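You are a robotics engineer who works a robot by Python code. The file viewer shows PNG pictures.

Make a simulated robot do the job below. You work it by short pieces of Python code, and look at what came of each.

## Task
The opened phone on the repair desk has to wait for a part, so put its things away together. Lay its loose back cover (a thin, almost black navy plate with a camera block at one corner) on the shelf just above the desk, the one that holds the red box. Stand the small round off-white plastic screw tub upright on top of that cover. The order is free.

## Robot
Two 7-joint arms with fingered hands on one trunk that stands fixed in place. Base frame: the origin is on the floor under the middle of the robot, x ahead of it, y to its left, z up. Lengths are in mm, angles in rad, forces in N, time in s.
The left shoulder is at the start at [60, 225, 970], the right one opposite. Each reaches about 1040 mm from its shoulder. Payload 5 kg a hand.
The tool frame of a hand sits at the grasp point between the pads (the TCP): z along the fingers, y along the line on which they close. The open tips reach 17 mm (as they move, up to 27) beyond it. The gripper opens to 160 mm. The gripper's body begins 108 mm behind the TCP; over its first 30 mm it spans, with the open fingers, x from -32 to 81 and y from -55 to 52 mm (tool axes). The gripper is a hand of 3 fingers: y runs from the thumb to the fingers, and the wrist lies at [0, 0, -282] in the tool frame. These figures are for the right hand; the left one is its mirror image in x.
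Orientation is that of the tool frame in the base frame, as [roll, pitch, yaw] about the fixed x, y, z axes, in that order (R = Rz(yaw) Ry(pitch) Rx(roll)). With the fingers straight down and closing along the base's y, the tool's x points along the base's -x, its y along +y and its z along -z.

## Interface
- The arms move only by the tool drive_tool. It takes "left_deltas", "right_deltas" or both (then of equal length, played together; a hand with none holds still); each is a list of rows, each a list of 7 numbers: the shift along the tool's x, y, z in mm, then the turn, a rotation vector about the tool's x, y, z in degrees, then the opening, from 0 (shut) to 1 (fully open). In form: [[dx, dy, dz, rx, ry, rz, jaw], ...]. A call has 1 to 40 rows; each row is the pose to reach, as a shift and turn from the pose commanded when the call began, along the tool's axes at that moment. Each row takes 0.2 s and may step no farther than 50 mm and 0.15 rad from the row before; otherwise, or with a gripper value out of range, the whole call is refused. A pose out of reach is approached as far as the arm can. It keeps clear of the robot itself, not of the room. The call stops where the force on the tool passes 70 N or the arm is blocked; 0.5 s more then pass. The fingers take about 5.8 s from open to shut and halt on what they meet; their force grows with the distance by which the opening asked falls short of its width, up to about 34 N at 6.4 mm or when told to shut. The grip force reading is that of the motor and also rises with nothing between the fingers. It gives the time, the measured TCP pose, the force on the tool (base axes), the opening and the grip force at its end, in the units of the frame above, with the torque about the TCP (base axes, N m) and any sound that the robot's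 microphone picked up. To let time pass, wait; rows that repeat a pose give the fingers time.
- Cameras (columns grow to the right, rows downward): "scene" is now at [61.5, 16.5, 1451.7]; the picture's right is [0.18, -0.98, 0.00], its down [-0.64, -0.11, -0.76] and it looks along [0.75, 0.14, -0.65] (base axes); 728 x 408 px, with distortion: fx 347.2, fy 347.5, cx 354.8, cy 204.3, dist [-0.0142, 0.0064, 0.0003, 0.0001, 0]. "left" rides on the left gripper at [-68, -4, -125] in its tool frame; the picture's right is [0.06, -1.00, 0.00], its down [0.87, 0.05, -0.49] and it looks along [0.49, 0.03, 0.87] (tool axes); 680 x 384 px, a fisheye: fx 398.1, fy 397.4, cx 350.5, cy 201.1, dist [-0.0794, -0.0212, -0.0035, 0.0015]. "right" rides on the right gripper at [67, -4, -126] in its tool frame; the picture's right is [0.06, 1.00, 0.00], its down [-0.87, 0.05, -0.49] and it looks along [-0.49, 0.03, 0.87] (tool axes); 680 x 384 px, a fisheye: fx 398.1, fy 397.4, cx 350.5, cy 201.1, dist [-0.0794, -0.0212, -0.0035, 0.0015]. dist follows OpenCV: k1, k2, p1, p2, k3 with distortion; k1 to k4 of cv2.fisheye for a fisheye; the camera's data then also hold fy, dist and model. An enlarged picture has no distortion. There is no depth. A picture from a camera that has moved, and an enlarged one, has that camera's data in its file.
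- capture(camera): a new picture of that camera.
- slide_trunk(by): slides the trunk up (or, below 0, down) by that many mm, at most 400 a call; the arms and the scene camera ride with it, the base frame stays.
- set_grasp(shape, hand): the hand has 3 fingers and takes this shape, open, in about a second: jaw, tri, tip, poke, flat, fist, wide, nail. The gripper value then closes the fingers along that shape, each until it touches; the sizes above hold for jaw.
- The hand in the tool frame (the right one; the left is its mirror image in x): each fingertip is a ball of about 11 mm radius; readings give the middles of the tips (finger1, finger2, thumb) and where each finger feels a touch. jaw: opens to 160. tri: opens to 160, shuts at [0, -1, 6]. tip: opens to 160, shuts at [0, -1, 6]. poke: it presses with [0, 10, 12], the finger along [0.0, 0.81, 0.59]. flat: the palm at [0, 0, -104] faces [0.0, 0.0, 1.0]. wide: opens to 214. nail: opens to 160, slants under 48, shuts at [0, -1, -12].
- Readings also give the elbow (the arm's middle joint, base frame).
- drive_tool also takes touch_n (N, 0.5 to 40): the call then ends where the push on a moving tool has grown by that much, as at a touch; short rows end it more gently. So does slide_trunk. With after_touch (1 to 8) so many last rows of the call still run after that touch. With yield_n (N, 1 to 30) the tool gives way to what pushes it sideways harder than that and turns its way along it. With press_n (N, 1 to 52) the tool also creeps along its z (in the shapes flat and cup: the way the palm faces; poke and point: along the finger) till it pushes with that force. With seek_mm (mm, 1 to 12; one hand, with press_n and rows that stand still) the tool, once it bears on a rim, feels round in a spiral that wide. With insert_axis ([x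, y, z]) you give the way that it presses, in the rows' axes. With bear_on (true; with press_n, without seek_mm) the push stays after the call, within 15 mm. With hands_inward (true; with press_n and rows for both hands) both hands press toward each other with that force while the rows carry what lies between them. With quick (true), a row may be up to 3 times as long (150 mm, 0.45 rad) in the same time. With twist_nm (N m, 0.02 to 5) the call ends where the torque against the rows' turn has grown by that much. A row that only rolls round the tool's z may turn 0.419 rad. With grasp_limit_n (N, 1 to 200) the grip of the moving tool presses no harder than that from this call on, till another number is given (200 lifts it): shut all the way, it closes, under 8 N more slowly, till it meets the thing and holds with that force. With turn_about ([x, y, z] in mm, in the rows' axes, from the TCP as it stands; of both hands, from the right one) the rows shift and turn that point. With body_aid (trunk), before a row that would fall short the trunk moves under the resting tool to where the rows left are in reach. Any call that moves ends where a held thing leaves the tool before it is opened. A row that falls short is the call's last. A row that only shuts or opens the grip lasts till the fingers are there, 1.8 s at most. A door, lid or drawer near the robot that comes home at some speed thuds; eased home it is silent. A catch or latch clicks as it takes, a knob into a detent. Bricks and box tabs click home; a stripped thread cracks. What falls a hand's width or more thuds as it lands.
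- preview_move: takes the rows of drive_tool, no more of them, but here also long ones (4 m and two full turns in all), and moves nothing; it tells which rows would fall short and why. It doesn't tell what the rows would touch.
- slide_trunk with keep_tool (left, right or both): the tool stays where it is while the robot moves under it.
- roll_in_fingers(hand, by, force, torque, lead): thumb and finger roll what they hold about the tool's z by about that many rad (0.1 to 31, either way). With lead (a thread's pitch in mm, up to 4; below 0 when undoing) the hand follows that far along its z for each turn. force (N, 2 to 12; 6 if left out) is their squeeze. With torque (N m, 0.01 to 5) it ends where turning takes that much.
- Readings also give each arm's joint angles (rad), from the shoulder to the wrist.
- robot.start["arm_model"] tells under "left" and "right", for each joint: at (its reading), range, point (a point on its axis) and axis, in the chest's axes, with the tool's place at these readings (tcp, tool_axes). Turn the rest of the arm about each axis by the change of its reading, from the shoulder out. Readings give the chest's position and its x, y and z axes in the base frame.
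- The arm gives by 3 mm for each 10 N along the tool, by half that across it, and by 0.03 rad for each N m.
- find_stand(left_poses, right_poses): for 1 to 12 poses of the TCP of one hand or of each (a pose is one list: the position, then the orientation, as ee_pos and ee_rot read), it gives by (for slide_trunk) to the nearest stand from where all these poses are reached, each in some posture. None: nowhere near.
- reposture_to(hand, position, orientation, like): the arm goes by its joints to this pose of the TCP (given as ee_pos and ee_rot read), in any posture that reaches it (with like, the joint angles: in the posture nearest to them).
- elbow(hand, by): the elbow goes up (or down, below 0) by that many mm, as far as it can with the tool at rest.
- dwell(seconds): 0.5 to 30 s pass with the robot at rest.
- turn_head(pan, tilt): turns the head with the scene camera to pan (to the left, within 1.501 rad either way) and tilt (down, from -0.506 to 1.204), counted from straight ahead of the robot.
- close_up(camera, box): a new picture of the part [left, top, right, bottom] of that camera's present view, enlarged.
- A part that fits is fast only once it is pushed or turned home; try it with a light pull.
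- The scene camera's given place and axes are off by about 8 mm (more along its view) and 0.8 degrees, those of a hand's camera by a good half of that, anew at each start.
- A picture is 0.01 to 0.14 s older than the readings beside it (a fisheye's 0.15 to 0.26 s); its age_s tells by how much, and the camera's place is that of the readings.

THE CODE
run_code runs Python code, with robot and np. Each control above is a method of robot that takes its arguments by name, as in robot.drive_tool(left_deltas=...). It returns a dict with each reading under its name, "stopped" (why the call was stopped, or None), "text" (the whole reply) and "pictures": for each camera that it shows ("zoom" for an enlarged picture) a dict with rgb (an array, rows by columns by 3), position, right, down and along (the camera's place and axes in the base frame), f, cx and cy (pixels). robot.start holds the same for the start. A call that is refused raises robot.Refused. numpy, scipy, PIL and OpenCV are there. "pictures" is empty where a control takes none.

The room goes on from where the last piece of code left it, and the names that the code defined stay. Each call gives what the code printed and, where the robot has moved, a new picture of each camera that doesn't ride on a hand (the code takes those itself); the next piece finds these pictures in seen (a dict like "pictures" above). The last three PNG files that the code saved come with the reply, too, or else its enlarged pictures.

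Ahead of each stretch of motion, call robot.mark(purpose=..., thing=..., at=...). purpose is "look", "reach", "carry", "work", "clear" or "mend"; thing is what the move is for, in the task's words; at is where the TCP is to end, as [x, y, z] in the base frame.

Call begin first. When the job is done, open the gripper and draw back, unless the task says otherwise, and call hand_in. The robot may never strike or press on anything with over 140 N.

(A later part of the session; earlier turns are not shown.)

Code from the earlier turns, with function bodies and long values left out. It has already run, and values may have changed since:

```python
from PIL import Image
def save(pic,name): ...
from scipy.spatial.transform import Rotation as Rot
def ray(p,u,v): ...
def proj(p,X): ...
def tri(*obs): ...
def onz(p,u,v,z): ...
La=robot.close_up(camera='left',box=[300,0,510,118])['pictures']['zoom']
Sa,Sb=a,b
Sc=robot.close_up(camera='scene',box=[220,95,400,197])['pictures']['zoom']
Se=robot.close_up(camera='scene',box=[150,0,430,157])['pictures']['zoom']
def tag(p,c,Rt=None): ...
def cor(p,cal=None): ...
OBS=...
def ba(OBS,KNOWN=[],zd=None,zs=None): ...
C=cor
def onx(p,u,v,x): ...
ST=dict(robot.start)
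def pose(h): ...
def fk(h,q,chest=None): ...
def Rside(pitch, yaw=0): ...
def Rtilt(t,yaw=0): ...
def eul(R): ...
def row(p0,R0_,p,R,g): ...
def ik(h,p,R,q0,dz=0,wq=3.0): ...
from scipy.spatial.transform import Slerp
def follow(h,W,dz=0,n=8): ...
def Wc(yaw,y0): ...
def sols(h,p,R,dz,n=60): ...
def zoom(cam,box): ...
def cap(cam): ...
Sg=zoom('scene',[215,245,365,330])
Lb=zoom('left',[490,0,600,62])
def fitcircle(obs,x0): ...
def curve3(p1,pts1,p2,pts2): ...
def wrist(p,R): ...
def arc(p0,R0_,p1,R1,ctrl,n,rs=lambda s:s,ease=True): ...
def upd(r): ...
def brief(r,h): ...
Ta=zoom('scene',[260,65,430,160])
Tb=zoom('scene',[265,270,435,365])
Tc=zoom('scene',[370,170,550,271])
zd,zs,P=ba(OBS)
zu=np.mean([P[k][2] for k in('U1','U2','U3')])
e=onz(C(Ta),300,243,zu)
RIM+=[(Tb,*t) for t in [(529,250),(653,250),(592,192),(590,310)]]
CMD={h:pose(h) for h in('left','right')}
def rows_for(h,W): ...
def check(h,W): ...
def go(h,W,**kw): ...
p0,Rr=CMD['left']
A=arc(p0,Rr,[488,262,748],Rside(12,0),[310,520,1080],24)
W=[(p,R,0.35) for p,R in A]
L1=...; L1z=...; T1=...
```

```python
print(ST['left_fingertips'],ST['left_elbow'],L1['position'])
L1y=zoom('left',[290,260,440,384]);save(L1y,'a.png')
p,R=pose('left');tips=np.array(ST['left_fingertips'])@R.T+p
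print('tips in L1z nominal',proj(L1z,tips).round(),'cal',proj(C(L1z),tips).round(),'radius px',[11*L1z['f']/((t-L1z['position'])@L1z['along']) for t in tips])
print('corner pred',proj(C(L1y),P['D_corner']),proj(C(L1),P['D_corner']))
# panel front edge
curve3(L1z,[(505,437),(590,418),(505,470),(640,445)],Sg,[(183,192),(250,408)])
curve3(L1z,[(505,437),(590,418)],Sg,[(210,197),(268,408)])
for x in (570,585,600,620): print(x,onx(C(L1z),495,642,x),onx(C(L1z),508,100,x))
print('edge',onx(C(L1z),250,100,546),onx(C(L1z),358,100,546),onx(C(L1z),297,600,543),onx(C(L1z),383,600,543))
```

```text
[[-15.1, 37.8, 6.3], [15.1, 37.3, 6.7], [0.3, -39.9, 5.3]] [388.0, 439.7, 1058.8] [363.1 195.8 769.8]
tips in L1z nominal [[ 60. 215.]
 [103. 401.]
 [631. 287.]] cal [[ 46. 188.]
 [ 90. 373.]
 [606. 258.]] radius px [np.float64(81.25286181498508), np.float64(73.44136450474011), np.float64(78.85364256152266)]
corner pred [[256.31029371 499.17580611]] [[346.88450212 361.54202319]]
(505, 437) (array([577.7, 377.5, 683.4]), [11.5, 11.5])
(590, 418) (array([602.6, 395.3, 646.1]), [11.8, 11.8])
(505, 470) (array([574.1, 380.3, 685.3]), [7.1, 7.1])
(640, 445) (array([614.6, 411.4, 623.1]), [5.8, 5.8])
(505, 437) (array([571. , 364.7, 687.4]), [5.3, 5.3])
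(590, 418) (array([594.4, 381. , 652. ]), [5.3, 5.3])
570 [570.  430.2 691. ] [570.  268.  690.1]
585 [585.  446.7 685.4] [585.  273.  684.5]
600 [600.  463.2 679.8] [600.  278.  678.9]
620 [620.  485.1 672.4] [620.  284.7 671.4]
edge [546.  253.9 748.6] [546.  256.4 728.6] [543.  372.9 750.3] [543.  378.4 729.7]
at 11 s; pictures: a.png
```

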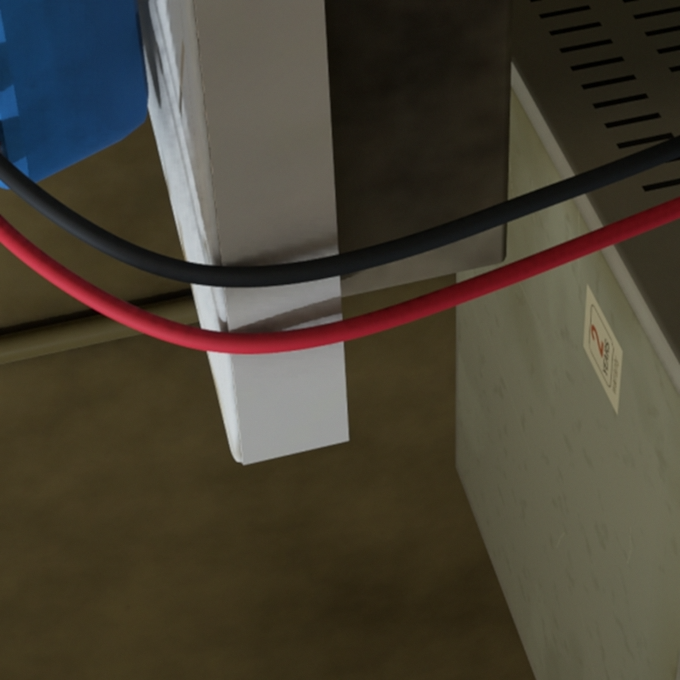

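```python
OBS['D_corner']+=[(L1y,241,463),(T1,10,190)]
OBS['flash'].append((T1,221,172));OBS['scr1'].append((T1,577,244.5));OBS['D_stain'].append((T1,394,101))
sg=np.array([3.,9.])
KNOWN=[(L1z,36,176,tips[0],sg),(L1z,75,359,tips[1],sg),(L1z,593,236,tips[2],sg)]
import io,contextlib
def qba(**k):
    global zd,zs,P
    f=io.StringIO()
    with contextlib.redirect_stdout(f): zd,zs,P=ba(OBS,KNOWN,**k)
    print('\n'.join(l for l in f.getvalue().split('\n') if l.split(' ')[0] in('cost','flash','D_corner','S_spot','S_corner','ts1')))
qba()
from PIL import ImageDraw
def overlay(pic,pts,name,r=11):
    im=Image.fromarray(pic['rgb'].astype('uint8'));d=ImageDraw.Draw(im);q=C(pic)
    for X in pts:
        u,v=proj(q,X)[0];rr=r*q['f']/((np.array(X)-q['position'])@q['along']);d.ellipse([u-rr,v-rr,u+rr,v+rr],outline=(255,0,255))
    im.save(name)
overlay(T1,tips,'a.png');overlay(L1z,tips,'b.png')
print('cover',[onz(C(La),u,v,zd+2) for u,v in [(57,145),(384,123),(378,288),(70,307)]])
print('desk edge',onz(C(La),0,326,zd),onz(C(La),400,287,zd),onz(C(Sa),0,237,zd),onz(C(Sa),727,341,zd))
print('edge',onx(C(L1z),250,100,546),onx(C(L1z),358,100,546),'cover edge',onx(C(L1z),227,100,549),onx(C(L1z),244,100,549))
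```

```text
cost 41.55563164793352 {'scene': array([-1.55,  2.87, 10.07, -0.03,  0.12, -0.39]), 'right': array([-2.74,  1.05,  1.78, -0.21,  0.  ,  0.48]), 'left': array([ 3.21,  7.14, -4.21,  0.22,  0.47,  0.35])} desk 747.4 0.7 shelf 967.9 2.2
flash [579.7 324.1 750.6] [1.6 1.2 1.2]
ts1 [574.8 -18.7 756.8] [1.9 1.4 1.2]
S_spot [751.3  12.3 967.9] [2.8 1.5 2.1]
S_corner [ 718.  -272.9  967.9] [3.  2.  2.2]
D_corner [545.6 442.4 747.3] [1.7 1.4 0.6]
cover [array([625.2, 336.8, 749.4]), array([623.8, 175.9, 749.4]), array([550.1, 176.1, 749.4]), array([552. , 338.1, 749.4])]
desk edge [545.1 376.4 747.4] [549.7 164.2 747.4] [545.  366.1 747.4] [550.3  65.3 747.4]
edge [546.  255.7 746.9] [546.  258.2 726.6] cover edge [549.  256.  750.8] [549.  256.4 747.7]
at 11 s; pictures: a.png, b.png
```

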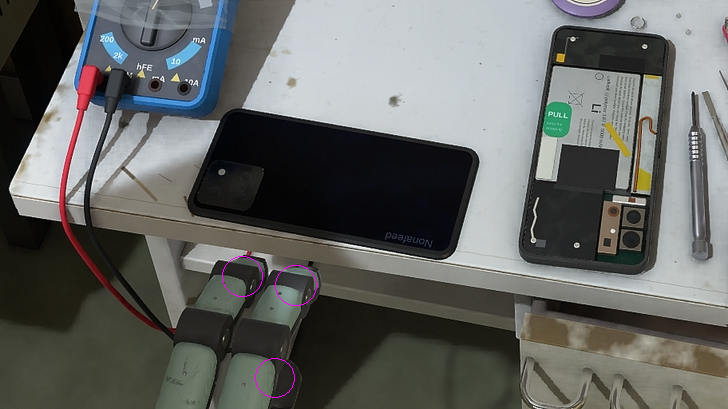

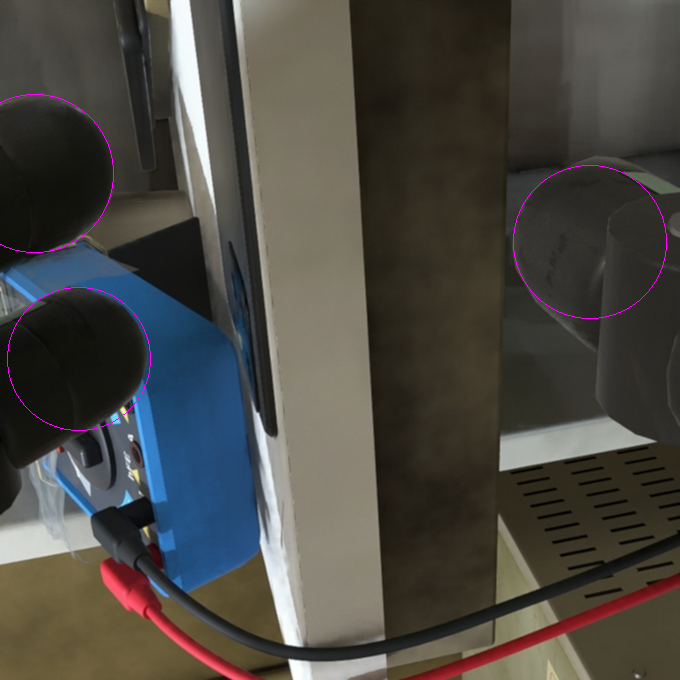

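```python
def fmid(h='left'):
    t=np.array(ST[h+'_fingertips']);return (t[0]+t[1])/2
def sm(s): return 3*s*s-2*s**3
def ez(s): return 0.4*s+0.6*sm(s)
p,R=CMD['left'];fm=fmid();f0=p+R@fm
R1=Rside(25);sl=Slerp([0,1],Rot.from_matrix([R,R1]));f1=np.array([583,259,765.5])
W=[]
for s in np.linspace(0,1,8)[1:]:
    e=ez(s);Rk=sl(min(1,e*1.1)).as_matrix();f=f0+(f1-f0)*e;W.append((f-Rk@fm,Rk,0.35))
check('left',W)
robot.mark(purpose='reach',thing='back cover',at=(W[-1][0]-[0,0,4]).round().tolist())
r=go('left',W)
p,R=CMD['left']
W=[(p-[0,0,0.9*k],R,0.35) for k in range(1,10)]
r=go('left',W,touch_n=2.5)
L2z=zoom('left',[230,80,470,280]);save(L2z,'b.png')
T2=zoom('scene',[255,280,365,342]);save(T2,'c.png')
```

```text
rows 7 max step [13.78   0.047] every row is in reach
t 12.7 stop None pos [559.8 257.4 734.9] rot [2.011, 0.001, 1.57] F [-0.4, 0.2, -0.2] w 55.1 ff 0.0
  tips [[581.6, 242.3, 766.4], [581.8, 272.5, 765.8], [547.6, 257.7, 696.5]] q [0.215, 1.337, -0.234, 2.29, 0.497, -2.049, 0.454] chest [0.5, -0.1, 1151.7]
  > left joints allow a turn about the tool's z of: [4.712, -4.887]
  asked [561.2 259.  734.2]
t 15.3 stop stopped in row 9 (left hand): the force on the tool changed by as much as was asked; the commanded pose now lies on the row's line, as far along as the tool got pos [559.9 256.2 728.9] rot [2.007, 0.0, 1.573] F [0.5, 0.0, 2.4] w 56.9 ff 0.1
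  tips [[582.4, 241.5, 762.4], [581.8, 271.2, 762.4], [547.8, 256.5, 690.5]] q [0.222, 1.353, -0.23, 2.276, 0.497, -2.053, 0.452] chest [0.3, -0.1, 1151.8]
  > left_touch: [[-15.1, 30.6, 10.2], [14.7, 30.7, 9.8], -]
  > left joints allow a turn about the tool's z of: [4.538, -4.887]
  asked [559.8 257.4 726.8]
at 15 s; pictures: scene, b.png, c.png
```

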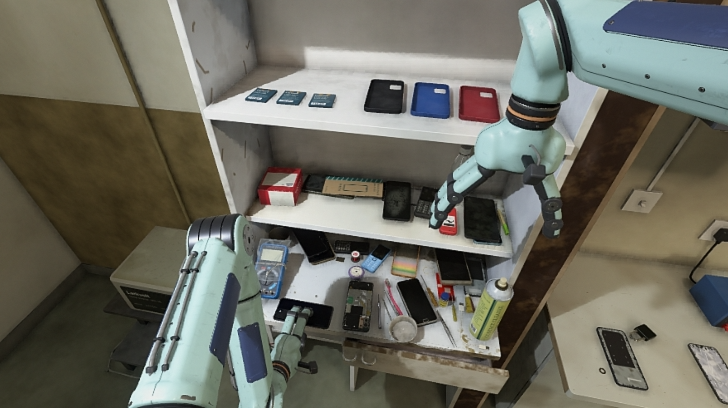

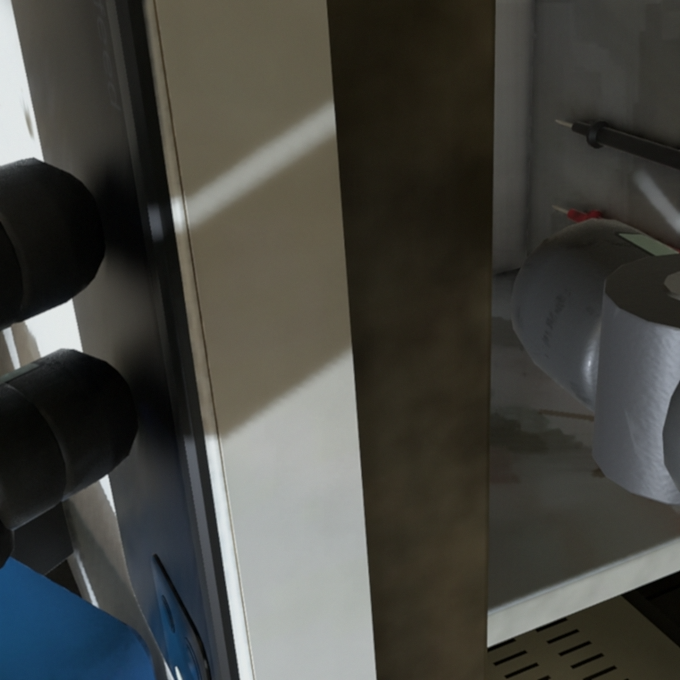

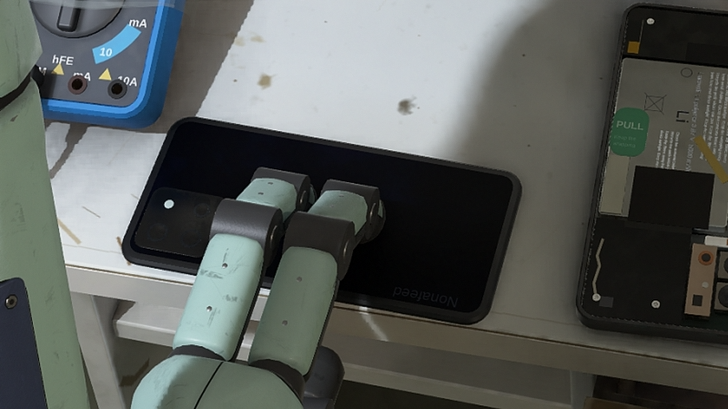

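```python
p,R=CMD['left']
W=[(p+[-27*ez(s),0,-0.8*min(1,s*4)],R,0.35) for s in np.linspace(0,1,9)[1:]]
robot.mark(purpose='work',thing='back cover',at=W[-1][0].round().tolist())
r=go('left',W)
L3z=zoom('left',[230,80,470,280]);save(L3z,'b.png')
T3=zoom('scene',[255,280,365,342]);save(T3,'c.png')
```

```text
t 17.2 stop None pos [532.6 257.7 728.9] rot [2.007, -0.002, 1.573] F [0.5, -0.4, 3.9] w 56.0 ff 0.0
  tips [[553.9, 242.6, 761.8], [554.6, 272.6, 761.5], [520.5, 258.1, 690.5]] q [0.284, 1.372, -0.209, 2.325, 0.518, -2.164, 0.456] chest [0.3, -0.1, 1151.7]
  > left_touch: [[-14.7, 29.8, 9.7], [15.6, 29.5, 10.5], -]
  > left joints allow a turn about the tool's z of: [4.712, -4.887]
  asked [532.9 256.2 728.1]
at 17 s; pictures: scene, b.png, c.png
```

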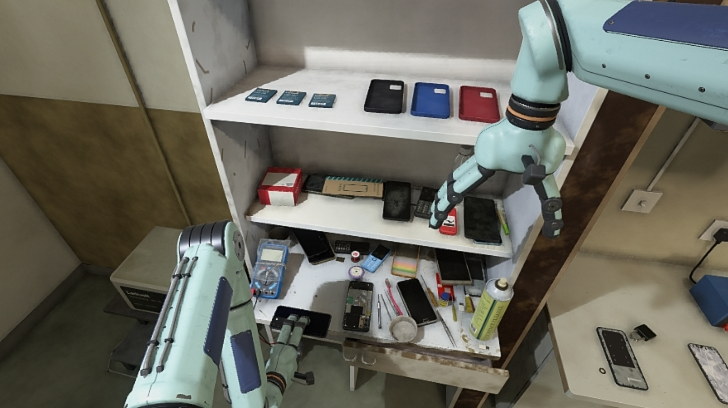

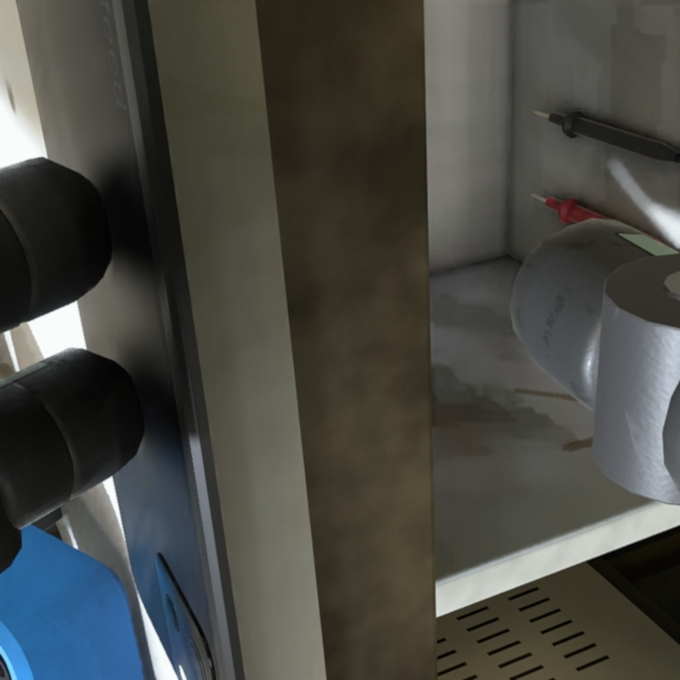

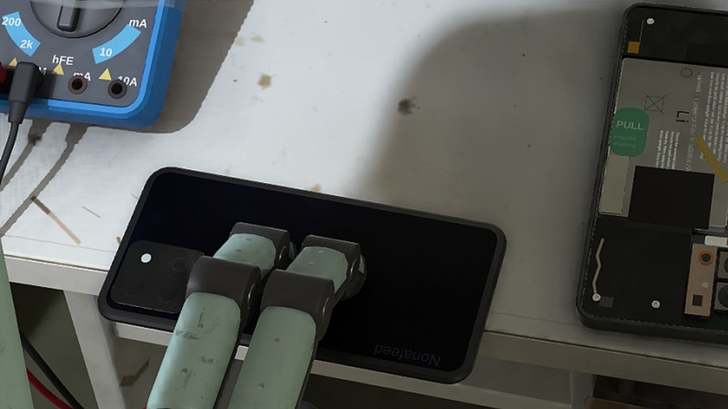

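```python
print('flash',onz(C(T2),169,204,751),onz(C(T3),146,258,751))
print('near edge',onz(C(T3),150,327,748),onz(C(T3),420,379,748),'far',onz(C(T3),200,172,750),onz(C(T3),470,219,750))
print('desk edge',onz(C(T3),50,261,747.4),onz(C(T3),530,339,747.4))
p,R=CMD['left'];p1=np.array([527.0,258,749.8]);R1=Rside(0);sl=Slerp([0,1],Rot.from_matrix([R,R1]))
n=10;W=[]
for k in range(1,n+1):
    s=k/n;e=sm(s);q=p+(p1-p)*e;q[2]=p[2]+(p1[2]-p[2])*(1-(1-s)**2)
    g=0.35+(0.09-0.35)*max(0,(k-1)/(n-1));Rk=sl(e).as_matrix();W.append((q,Rk,g))
    o=g*80+11;print((q+Rk@[0,o-1,6.5]).round(1),(q+Rk@[0,-o-1,5.3]).round(1))
check('left',W)
```

```text
flash [579.1 323.3 751. ] [552.4 324.1 751. ]
near edge [524.  312.3 748. ] [522.3 195.8 748. ] far [597.5 315.8 750. ] [596.7 193.2 750. ]
desk edge [545.5 365.1 747.4] [548.1 155.6 747.4]
[554.  257.7 764.8] [520.8 257.8 694.2]
[551.6 257.7 766.9] [522.6 257.8 699.6]
[548.7 257.8 768.8] [524.5 257.8 704.5]
[545.5 257.8 770.3] [526.5 257.8 709. ]
[542.4 257.8 771.2] [528.3 257.9 713.4]
[539.4 257.9 771.6] [529.9 257.9 717.5]
[537.  257.9 771.3] [531.  257.9 721.4]
[535.1 258.  770.5] [531.8 258.  724.9]
[533.9 258.  769. ] [532.2 258.  728. ]
[533.5 258.  767. ] [532.3 258.  730.6]
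rows 10 max step [3.974 0.065] every row is in reach
at 17 s; pictures: scene
```

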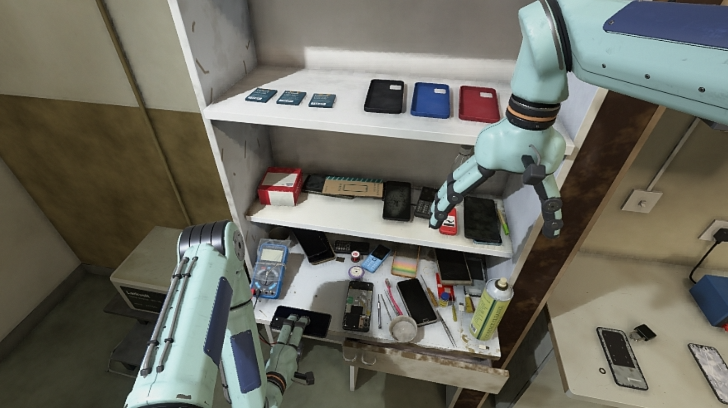

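```python
W=[(q+np.array([0.5,0,0.3])*(k+1)/n,Rk,g) for k,(q,Rk,g) in enumerate(W)]
robot.mark(purpose='reach',thing='back cover',at=W[-1][0].round().tolist())
r=go('left',W)
print(ST['left_fingertips'])
L4z=zoom('left',[260,100,420,260]);save(L4z,'b.png')
T4=zoom('scene',[255,280,365,342]);save(T4,'c.png')
```

```text
t 19.7 stop None pos [527.5 257.4 749.2] rot [1.574, 0.002, 1.561] F [-0.7, -0.1, 0.7] w 15.8 ff 0.1
  tips [[533.4, 241.9, 767.3], [533.9, 272.2, 766.2], [531.2, 257.6, 732.2]] q [0.684, 1.581, -0.04, 2.107, 0.34, -2.663, 0.426] chest [0.4, -0.1, 1151.6]
  > left joints allow a turn about the tool's z of: [3.665, -4.014]
  asked [527.5 258.  750.1]
[[-15.5, 18.1, 6.0], [14.8, 17.0, 6.2], [0.3, -17.0, 3.8]]
at 20 s; pictures: scene, b.png, c.png
```

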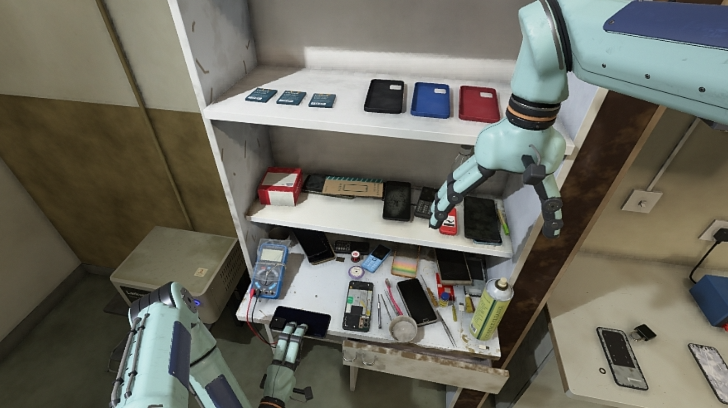

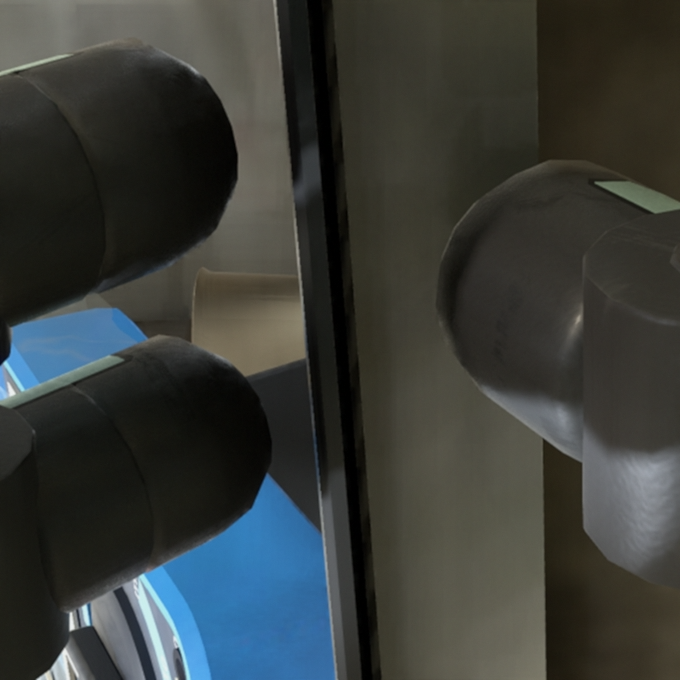

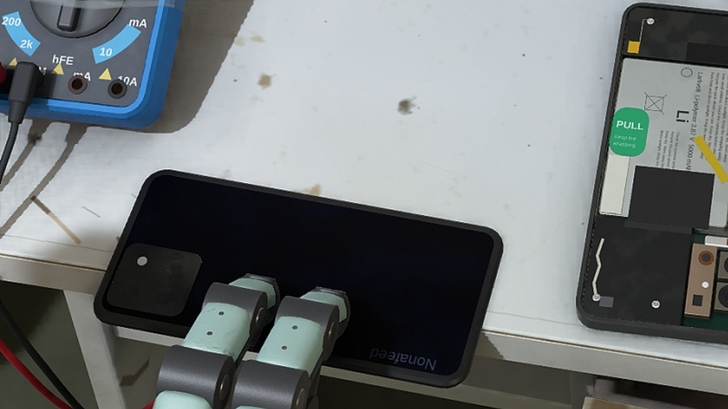

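```python
p,R=CMD['left']
W=[(p+[1.2,0,1.0],R,0.05),(p+[1.2,0,1.0],R,0.0),(p+[1.2,0,1.0],R,0.0)]
r=go('left',W,grasp_limit_n=12)
print(ST['left_fingertips'],ST['left_moment'])
L5z=zoom('left',[260,100,420,260]);save(L5z,'b.png')
T5=zoom('scene',[255,280,365,342]);save(T5,'c.png')
T5s=zoom('scene',[240,155,420,256]);save(T5s,'a.png')
```

```text
t 21.1 stop None pos [529.4 256.3 749.5] rot [1.574, 0.001, 1.561] F [0.0, -1.1, 1.0] w 1.0 ff 11.7
  tips [[535.5, 241.9, 760.7], [535.7, 270.5, 760.4], [533.5, 256.2, 739.6]] q [0.702, 1.576, -0.023, 2.11, 0.29, -2.62, 0.372] chest [0.3, -0.1, 1150.8]
  > left_mean force: [-1.0, 0.01, 0.58]
  > left_touch: [[-14.3, 2.7, 6.2], [15.5, 2.2, 6.4], [0.6, -1.0, 3.0]]
  > right_mean force: [0.19, 0.06, -0.14]
  > left joints allow a turn about the tool's z of: [3.665, -4.014]
  asked [528.7 257.4 750.2]
[[-14.4, 11.2, 6.2], [14.2, 10.9, 6.1], [-0.1, -9.9, 4.1]] [-0.01, -0.03, 0.0]
at 21 s; pictures: scene, b.png, c.png, a.png
```

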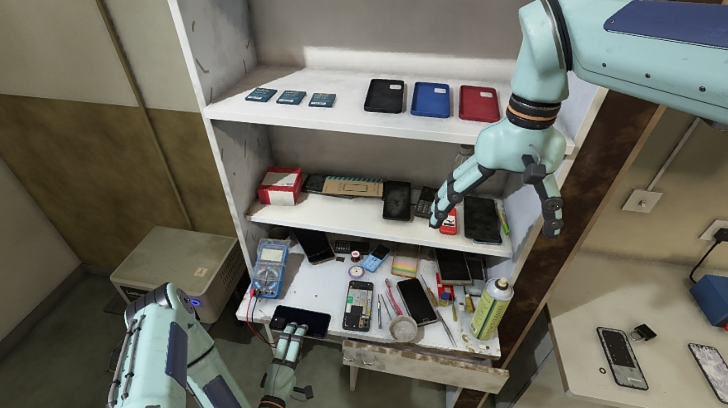

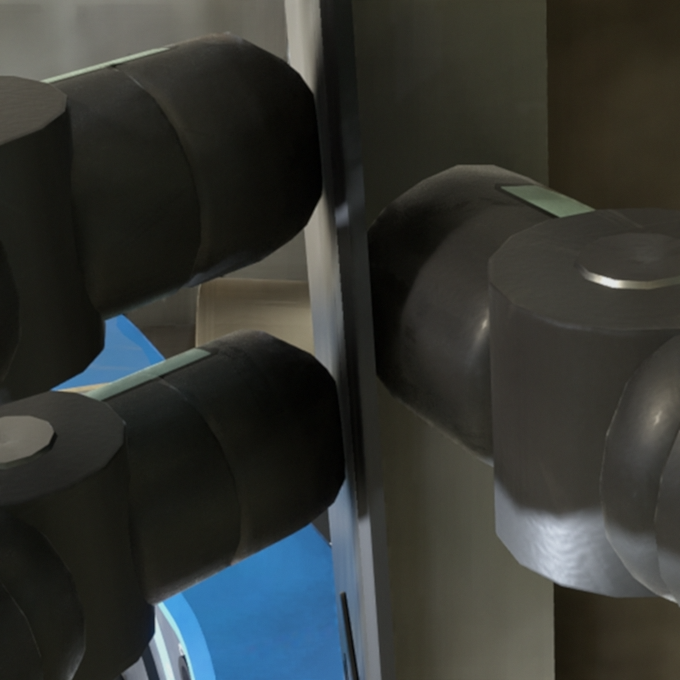

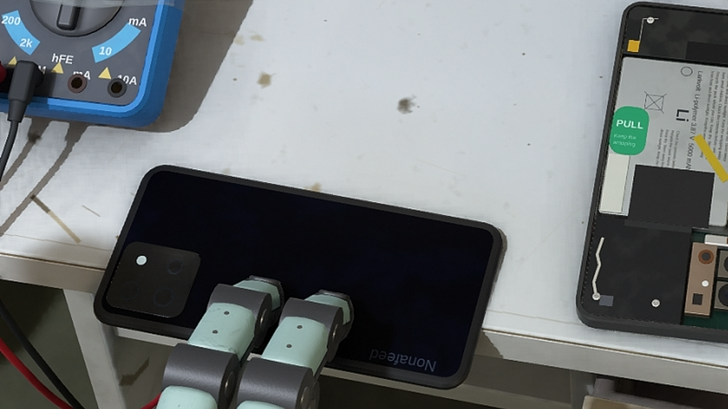

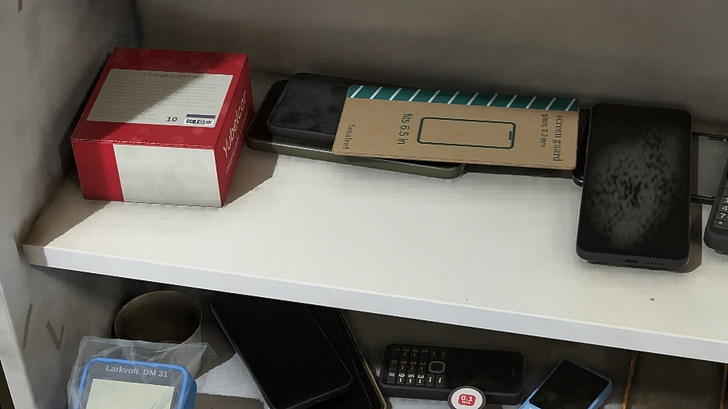

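```python
OBS['S_spot'].append((T5s,652,299));OBS['S_left']=[(T5s,22,244),(Sc,49,265)];OBS['S_box']=[(T5s,220.5,207.5),(Sc,274,231)]
qba()
print('front',onz(C(T5s),22,244,zs),onz(C(T5s),400,294,zs),onz(C(T5s),727,337,zs),'box',onz(C(T5s),220,207,zs),'olive',onz(C(T5s),250,150,zs),onz(C(T5s),450,180,zs),'guard',onz(C(T5s),331,153,zs+20),'black',onz(C(T5s),576,255,zs+5))
def bez(Ps,s):
    Ps=[np.array(q,float) for q in Ps]
    while len(Ps)>1: Ps=[(1-s)*a+s*b for a,b in zip(Ps[:-1],Ps[1:])]
    return Ps[0]
p,R=CMD['left'];R1=Rside(0,-1.0);sl=Slerp([0,1],Rot.from_matrix([R,R1]))
W=[(bez([p,[531,256,850],[580,215,1050],[690,197,988]],ez(s)),sl(ez(s)).as_matrix(),0.0) for s in np.linspace(0,1,17)[1:]]
print([w[0].round().tolist() for w in W]);check('left',W)
```

```text
cost 41.93327948657398 {'scene': array([-1.73,  2.98, 10.06, -0.02,  0.13, -0.41]), 'right': array([-2.67,  1.01,  1.78, -0.22, -0.  ,  0.47]), 'left': array([ 3.2 ,  7.13, -4.2 ,  0.23,  0.48,  0.34])} desk 747.4 0.7 shelf 968.2 2.0
flash [579.7 324.1 750.6] [1.6 1.2 1.2]
ts1 [574.9 -18.7 756.8] [1.9 1.4 1.2]
S_spot [751.1  12.4 968.2] [2.6 1.4 2. ]
S_corner [ 717.9 -272.8  968.1] [2.9 1.9 2. ]
D_corner [545.5 442.3 747.3] [1.7 1.4 0.6]
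front [723.8 447.4 968.2] [724.3 178.9 968.2] [724.9 -38.1 968.2] box [787.5 324.8 968.2] olive [855.1 323.2 968.2] [848.5 168.6 968.2] guard [838.7 255.  988.2] black [779.3  67.3 973.2]
[[530.0, 256.0, 759.0], [531.0, 256.0, 774.0], [532.0, 254.0, 793.0], [536.0, 252.0, 816.0], [541.0, 249.0, 843.0], [548.0, 244.0, 872.0], [557.0, 239.0, 902.0], [569.0, 233.0, 930.0], [583.0, 227.0, 955.0], [598.0, 221.0, 975.0], [615.0, 215.0, 989.0], [633.0, 210.0, 997.0], [650.0, 205.0, 1000.0], [666.0, 201.0, 998.0], [680.0, 199.0, 993.0], [690.0, 197.0, 988.0]]
rows 16 max step [3.1311e+01 1.0000e-03] every row is in reach
at 21 s; pictures: scene
```

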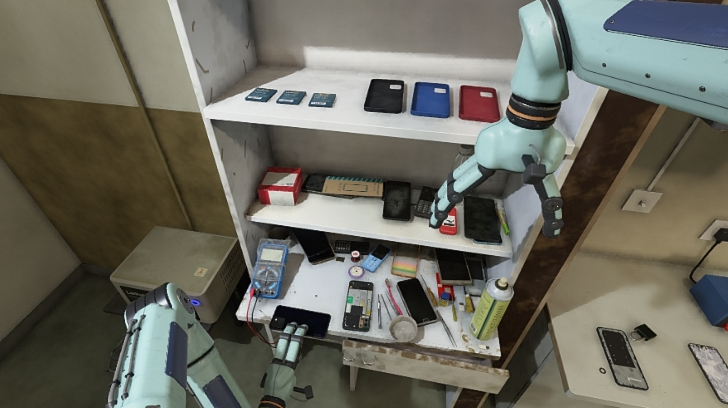

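```python
robot.mark(purpose='carry',thing='back cover',at=[706,197,970])
r=go('left',W)
print(ST['left_fingertips'],ST['left_moment'])
L6=cap('left');save(L6,'a.png')
L6z=zoom('left',[250,60,490,300]);save(L6z,'b.png')
T6=zoom('scene',[265,178,385,246]);save(T6,'c.png')
```

```text
t 24.8 stop None pos [689.4 196.  988.4] rot [1.568, -0.001, 1.556] F [-0.2, -0.7, -0.2] w 0.9 ff 12.3
  tips [[695.4, 181.5, 999.6], [695.7, 210.1, 999.3], [693.5, 195.8, 978.5]] q [0.379, 1.005, 0.298, 2.292, 0.447, -2.014, 0.045] chest [0.4, -0.1, 1151.1]
  > left_touch: [[-15.8, 2.6, 5.4], [15.0, 2.4, 6.1], [-0.5, -1.0, 4.8]]
  > left joints allow a turn about the tool's z of: [4.712, -4.712]
  asked [690. 197. 988.]
[[-14.4, 11.2, 6.2], [14.2, 10.9, 6.1], [-0.1, -9.9, 4.1]] [-0.01, 0.0, -0.02]
at 25 s; pictures: scene, a.png, b.png, c.png
```

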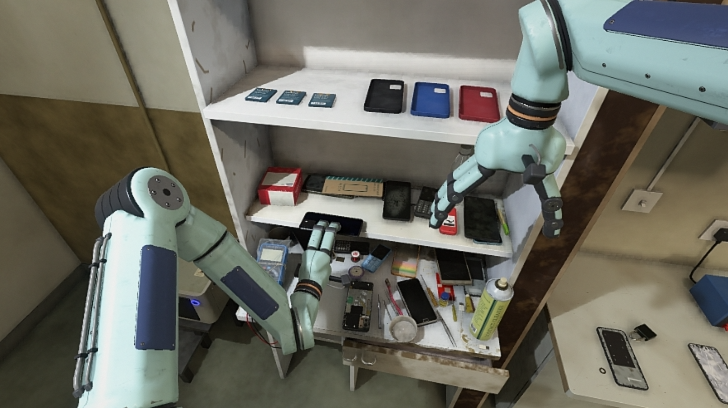

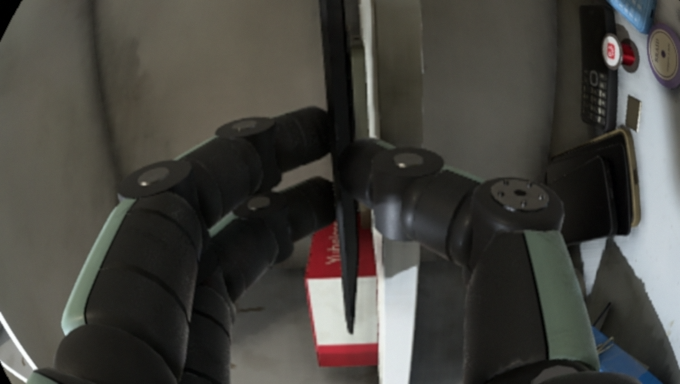

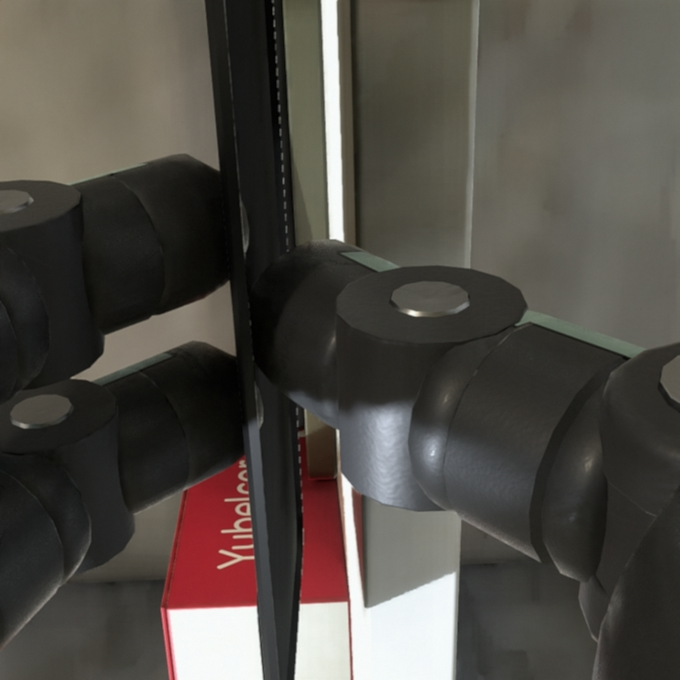

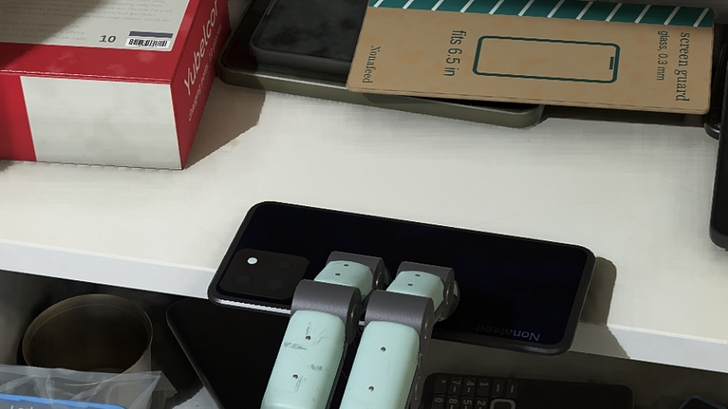

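```python
OBS['S_box']+=[(L6z,350,600),(T6,183,170)]
qba()
print('shelf edge L',onx(C(L6z),353,100,724),onx(C(L6z),476,100,724),onx(C(L6z),366,600,724))
print('shelf edge S',onz(C(T6),0,240,zs),onz(C(T6),200,268,zs),onz(C(T6),700,338,zs))
print('near under',onx(C(L6z),236,100,682),onx(C(L6z),274,600,682),'far under',onx(C(L6z),286,100,756),onx(C(L6z),303,520,756))
print('near',onz(C(T6),240,309,989),onz(C(T6),530,352,989),'far',onz(C(T6),290,203,982),onz(C(T6),570,243,982))
```

```text
cost 44.30240287106634 {'scene': array([-1.3 ,  2.61,  9.21, -0.01,  0.08, -0.47]), 'right': array([-2.64,  0.64,  1.52, -0.32,  0.01,  0.4 ]), 'left': array([ 3.17,  7.12, -4.48,  0.23,  0.5 ,  0.27])} desk 747.2 0.7 shelf 971.6 0.8
flash [579.9 324.4 750.5] [1.6 1.1 1.2]
ts1 [575.5 -18.7 756.8] [1.8 1.2 1.2]
S_spot [748.5  12.5 971.5] [2.2 1.2 0.9]
S_corner [ 715.8 -271.5  971.5] [2.5 1.5 0.9]
D_corner [545.6 442.7 747.1] [1.7 1.4 0.6]
shelf edge L [724.  171.3 970.9] [724.  172.6 951.1] [724.  273.8 971.2]
shelf edge S [720.8 389.5 971.6] [720.1 293.3 971.6] [718.5  64.1 971.6]
near under [682.  161.5 987.7] [682.  238.3 988.2] far under [756.  177.2 981.7] [756.  275.  983.6]
near [681.1 261.1 989. ] [679.2 132.8 989. ] far [759.7 261.4 982. ] [757.3 129.1 982. ]
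at 25 s; pictures: none, as the robot has not moved
```

```python
p,R=CMD['left'];R1=Rside(-3.3,-0.8);sl=Slerp([0,1],Rot.from_matrix([R,R1]))
W=[(bez([p,[701,197,986],[702,197,975.5]],ez(s)),sl(ez(s)).as_matrix(),0.0) for s in np.linspace(0,1,6)[1:]]
W+=[(np.array([702,197,z]),R1,0.0) for z in (974.3,973.3,972.5)]
check('left',W)
robot.mark(purpose='carry',thing='back cover',at=[702,197,972.5])
r=go('left',W,touch_n=2.5)
print(ST['left_fingertips'],ST['left_moment'])
L7z=zoom('left',[250,60,490,300]);save(L7z,'b.png')
T7=zoom('scene',[265,178,385,246]);save(T7,'c.png')
```

```text
rows 8 max step [4.652 0.014] every row is in reach
t 27.0 stop stopped in row 8 (left hand): the force on the tool changed by as much as was asked; the commanded pose now lies on the row's line, as far along as the tool got pos [703.4 199.9 973.2] rot [1.525, 0.0, 1.556] F [-0.6, -0.2, 0.1] w 0.6 ff 11.8
  tips [[708.9, 185.4, 984.7], [708.5, 215.3, 983.4], [707.9, 199.7, 963.5]] q [0.393, 1.073, 0.283, 2.218, 0.401, -2.051, 0.063] chest [0.4, -0.1, 1151.0]
  > left_touch: [[-14.5, 1.5, 4.9], [15.0, 2.5, 6.3], [0.8, -0.5, 5.2]]
  > left joints allow a turn about the tool's z of: [4.712, -4.712]
  asked [702.  197.  972.5]
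[[-14.4, 11.2, 6.2], [15.5, 10.0, 5.3], [-0.1, -9.9, 4.1]] [-0.02, 0.02, 0.01]
at 27 s; pictures: scene, b.png, c.png
```

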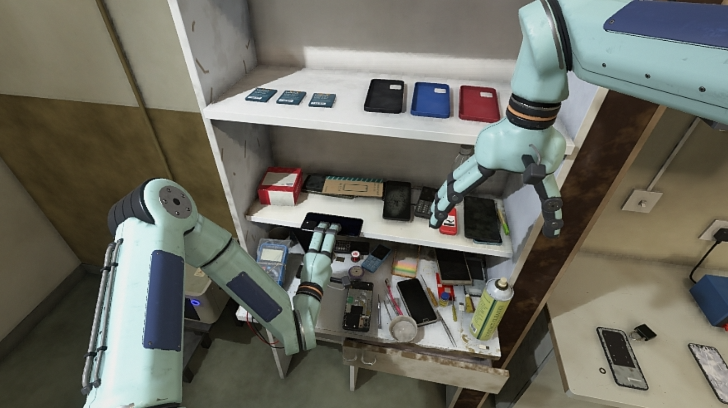

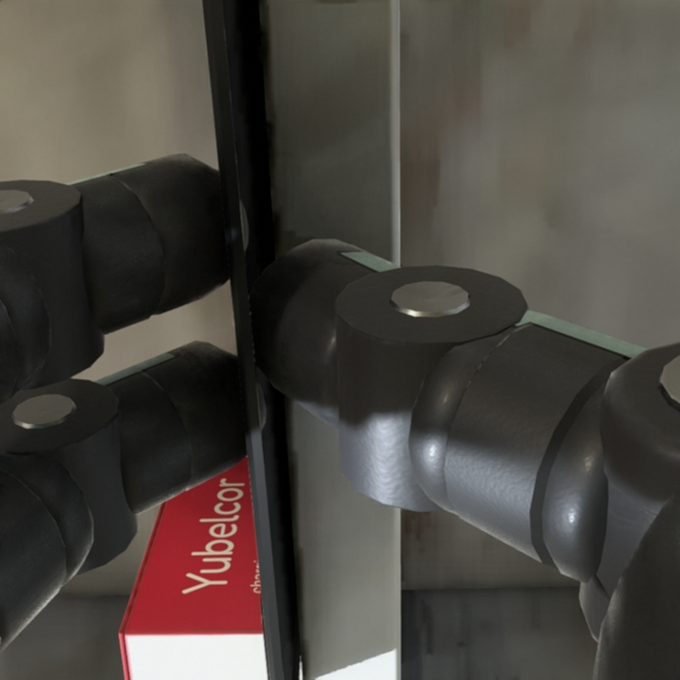

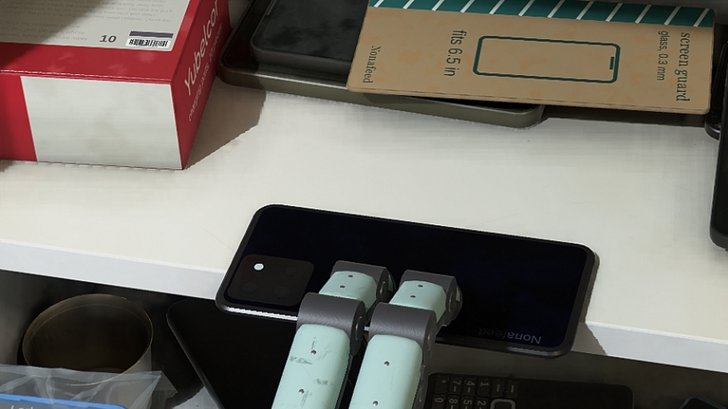

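```python
ne=[onz(C(T7),250,316,972),onz(C(T7),530,356,972)];fe=[onz(C(T7),290,206,974),onz(C(T7),570,241,974)]
print(ne,fe)
assert (ne[0][0]+ne[1][0]+fe[0][0]+fe[1][0])/4>727
p,R=CMD['left'];R1=Rside(13,-0.8);sl=Slerp([0,1],Rot.from_matrix([R,R1]))
W=[]
for k in range(1,10):
    g=min(0.28,0.033*k);s=max(0,(k-2)/7);Rk=sl(sm(s)).as_matrix();o=g*80+10.5
    fz=min(p[2]+o,993.5)
    q=np.array([706.5-(Rk@[0,-o-1,5])[0] if k>1 else p[0],199,fz-(Rk@[0,o,6.3])[2] if k>3 else p[2]])
    W.append((q,Rk,g))
for f in ([725,199,993],[729,199,991],[730,199,989]): W.append((np.array(f)-R1@[0,o-1,6.3],R1,0.28))
for q,Rk,g in W: o_=g*80+10.5;print(q.round(1),(q+Rk@[0,o_,6.3]).round(1),(q+Rk@[0,-o_-1,5]).round(1))
check('left',W)
robot.mark(purpose='reach',thing='back cover',at=(W[-1][0]-[0,0,4]).round().tolist())
r=go('left',W)
L8z=zoom('left',[230,60,470,300]);save(L8z,'b.png')
T8=zoom('scene',[265,178,385,246]);save(T8,'c.png')
```

```text
[array([694.1, 262.1, 972. ]), array([693.2, 135.5, 972. ])] [array([766.3, 263.9, 974. ]), array([767.2, 130.8, 974. ])]
[703.4 199.  973.2] [709.1 198.9 986.6] [709.  198.9 959.3]
[700.7 199.  973.2] [706.3 198.9 989.3] [706.5 198.9 956.7]
[700.9 199.  973.2] [706.6 198.9 991.8] [706.5 198.9 953.9]
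[701.7 199.  972.5] [708.2 198.9 993.5] [706.5 198.9 950.4]
[703.  199.  970.2] [710.8 198.9 993.5] [706.5 198.9 945.3]
[704.8 199.  968.1] [714.2 198.9 993.5] [706.5 199.  940.4]
[706.7 199.  966. ] [717.9 198.8 993.5] [706.5 199.  935.6]
[708.5 199.  963.9] [721.3 198.8 993.5] [706.5 199.  931. ]
[709.3 199.  962.9] [722.8 198.8 993.5] [706.5 199.  928.7]
[711.7 199.2 963.3] [725.2 199.  994. ] [708.9 199.2 929.2]
[715.7 199.2 961.3] [729.2 199.  992. ] [712.9 199.2 927.2]
[716.7 199.2 959.3] [730.2 199.  990. ] [713.9 199.2 925.2]
rows 12 max step [4.472 0.058] every row is in reach
t 30.1 stop None pos [716.6 197.3 959.7] rot [1.79, -0.001, 1.554] F [-0.2, -0.6, 0.2] w 44.4 ff 0.1
  tips [[728.8, 181.9, 990.2], [731.4, 212.1, 990.0], [714.1, 197.9, 923.9]] q [0.272, 0.908, 0.237, 2.234, 0.452, -1.595, -0.075] chest [0.4, 0.0, 1151.0]
  > left joints allow a turn about the tool's z of: [4.887, -4.887]
  asked [716.7 199.2 959.3]
at 30 s; pictures: scene, b.png, c.png
```

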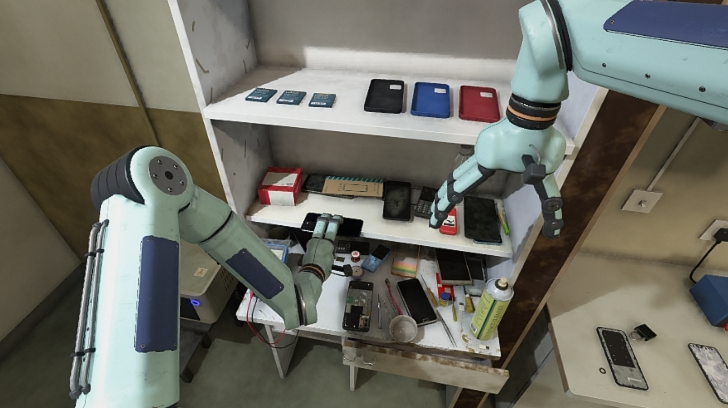

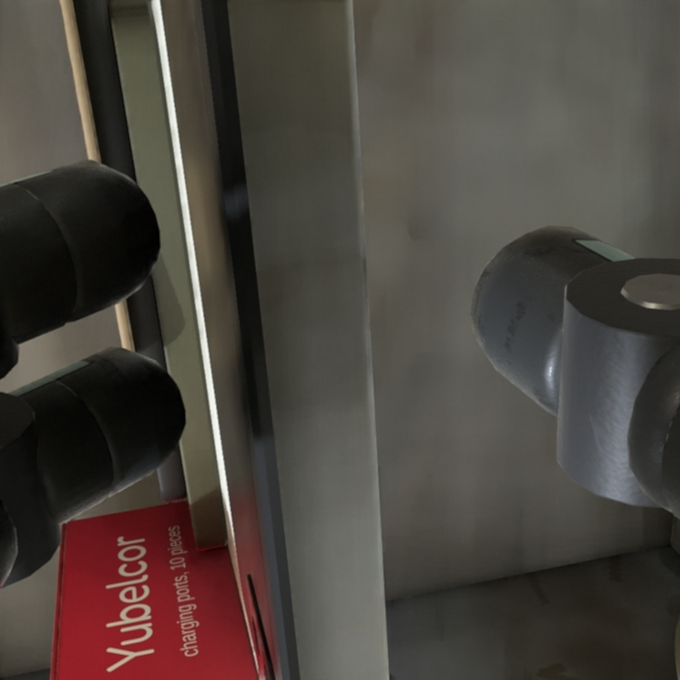

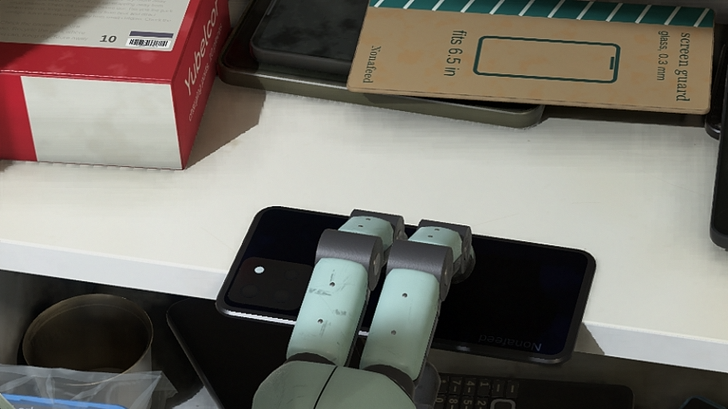

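```python
p,R=CMD['left']
W=[(p-[0,0,d],R,0.28) for d in (2,3.5,4.5,5.4,6.3,7.2,8.1,9)]
r=go('left',W,touch_n=2.5)
p,R=CMD['left']
if 'left_touch' in r['text']:
    W=[(p+[42*ez(s),0,-0.8*min(1,s*4)],R,0.28) for s in np.linspace(0,1,11)[1:]]
    robot.mark(purpose='work',thing='back cover',at=W[-1][0].round().tolist())
    r=go('left',W)
L9z=zoom('left',[230,60,470,300]);save(L9z,'b.png')
T9=zoom('scene',[265,178,385,246]);save(T9,'c.png')
```

```text
t 32.0 stop None pos [714.6 198.7 951.6] rot [1.788, -0.001, 1.554] F [0.1, 0.3, 2.3] w 45.7 ff 0.0
  tips [[727.5, 183.1, 983.2], [728.7, 213.6, 983.3], [712.1, 199.3, 915.8]] q [0.278, 0.929, 0.234, 2.225, 0.447, -1.611, -0.068] chest [0.2, -0.1, 1151.1]
  > left_touch: [[-16.0, 25.6, 8.2], [15.1, 25.2, 8.5], -]
  > left joints allow a turn about the tool's z of: [4.887, -4.887]
  asked [716.6 197.3 950.7]
t 34.3 stop None pos [756.9 198.  952.8] rot [1.786, 0.0, 1.553] F [-0.8, 0.5, 5.2] w 44.9 ff 0.2
  tips [[770.5, 183.5, 983.7], [769.9, 213.1, 983.9], [754.5, 198.5, 917.0]] q [0.246, 0.944, 0.215, 2.1, 0.407, -1.482, -0.105] chest [0.1, -0.2, 1151.0]
  > left_touch: [[-14.8, 24.0, 7.8], [15.1, 23.7, 8.5], -]
  > left joints allow a turn about the tool's z of: [4.887, -4.887]
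  asked [756.6 198.7 950.8]
at 34 s; pictures: scene, b.png, c.png
```

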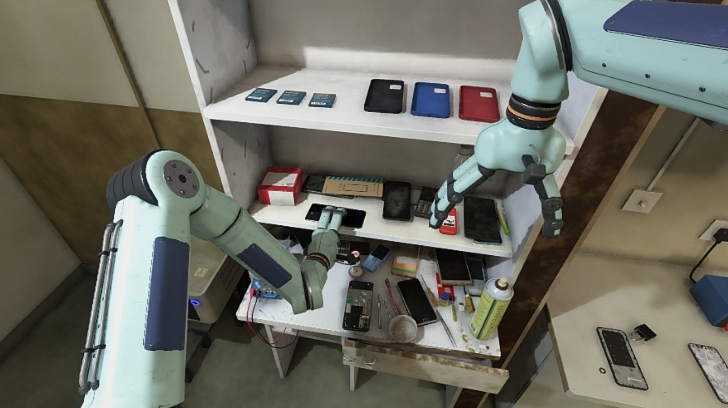

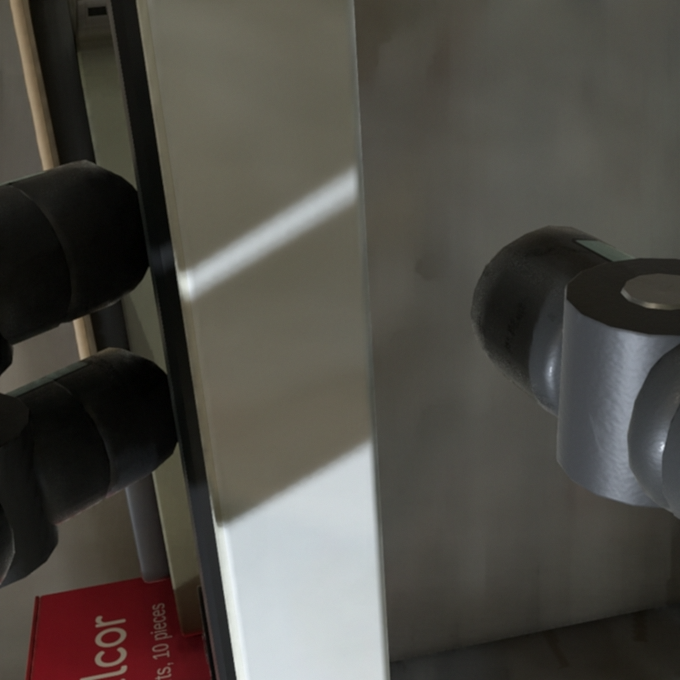

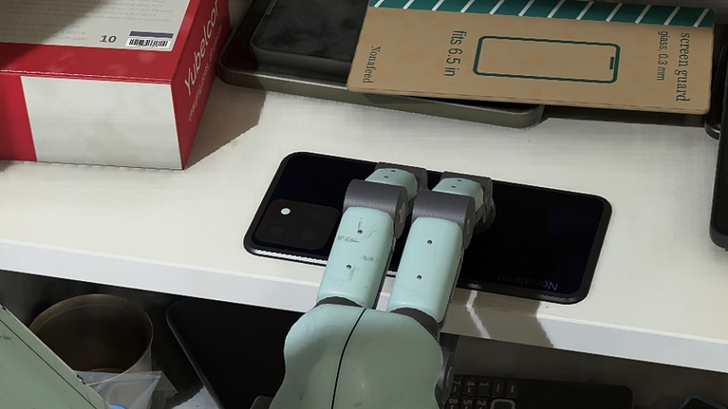

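```python
qba(zd=747.4,zs=968.8)
Ua=zoom('scene',[373,305,437,350]);Ub=zoom('right',[378,45,456,123])
print(Ua['f'],Ub['f'])
save(Ua,'a.png');save(Ub,'b.png')
Image.fromarray(Lb['rgb'][220:510,140:430].astype('uint8')).resize((870,870),Image.BICUBIC).save('c.png')
```

```text
cost 48.35457840197048 {'scene': array([-0.38,  3.  ,  9.26,  0.  ,  0.02, -0.52]), 'right': array([-2.96,  1.05,  1.61, -0.3 ,  0.04,  0.33]), 'left': array([ 3.14,  6.9 , -4.64,  0.18,  0.56,  0.19])} desk 747.0 0.5 shelf 970.2 0.5
flash [579.6 324.2 750.3] [1.6 1.1 1.1]
ts1 [575.6 -19.  756.6] [1.7 1.2 1.1]
S_spot [749.9  12.6 970.1] [2.  1.2 0.7]
S_corner [ 717.5 -272.1  970.1] [2.2 1.5 0.7]
D_corner [545.1 442.4 746.8] [1.6 1.4 0.5]
3135.0 2536.7
at 34 s; pictures: a.png, b.png, c.png
```

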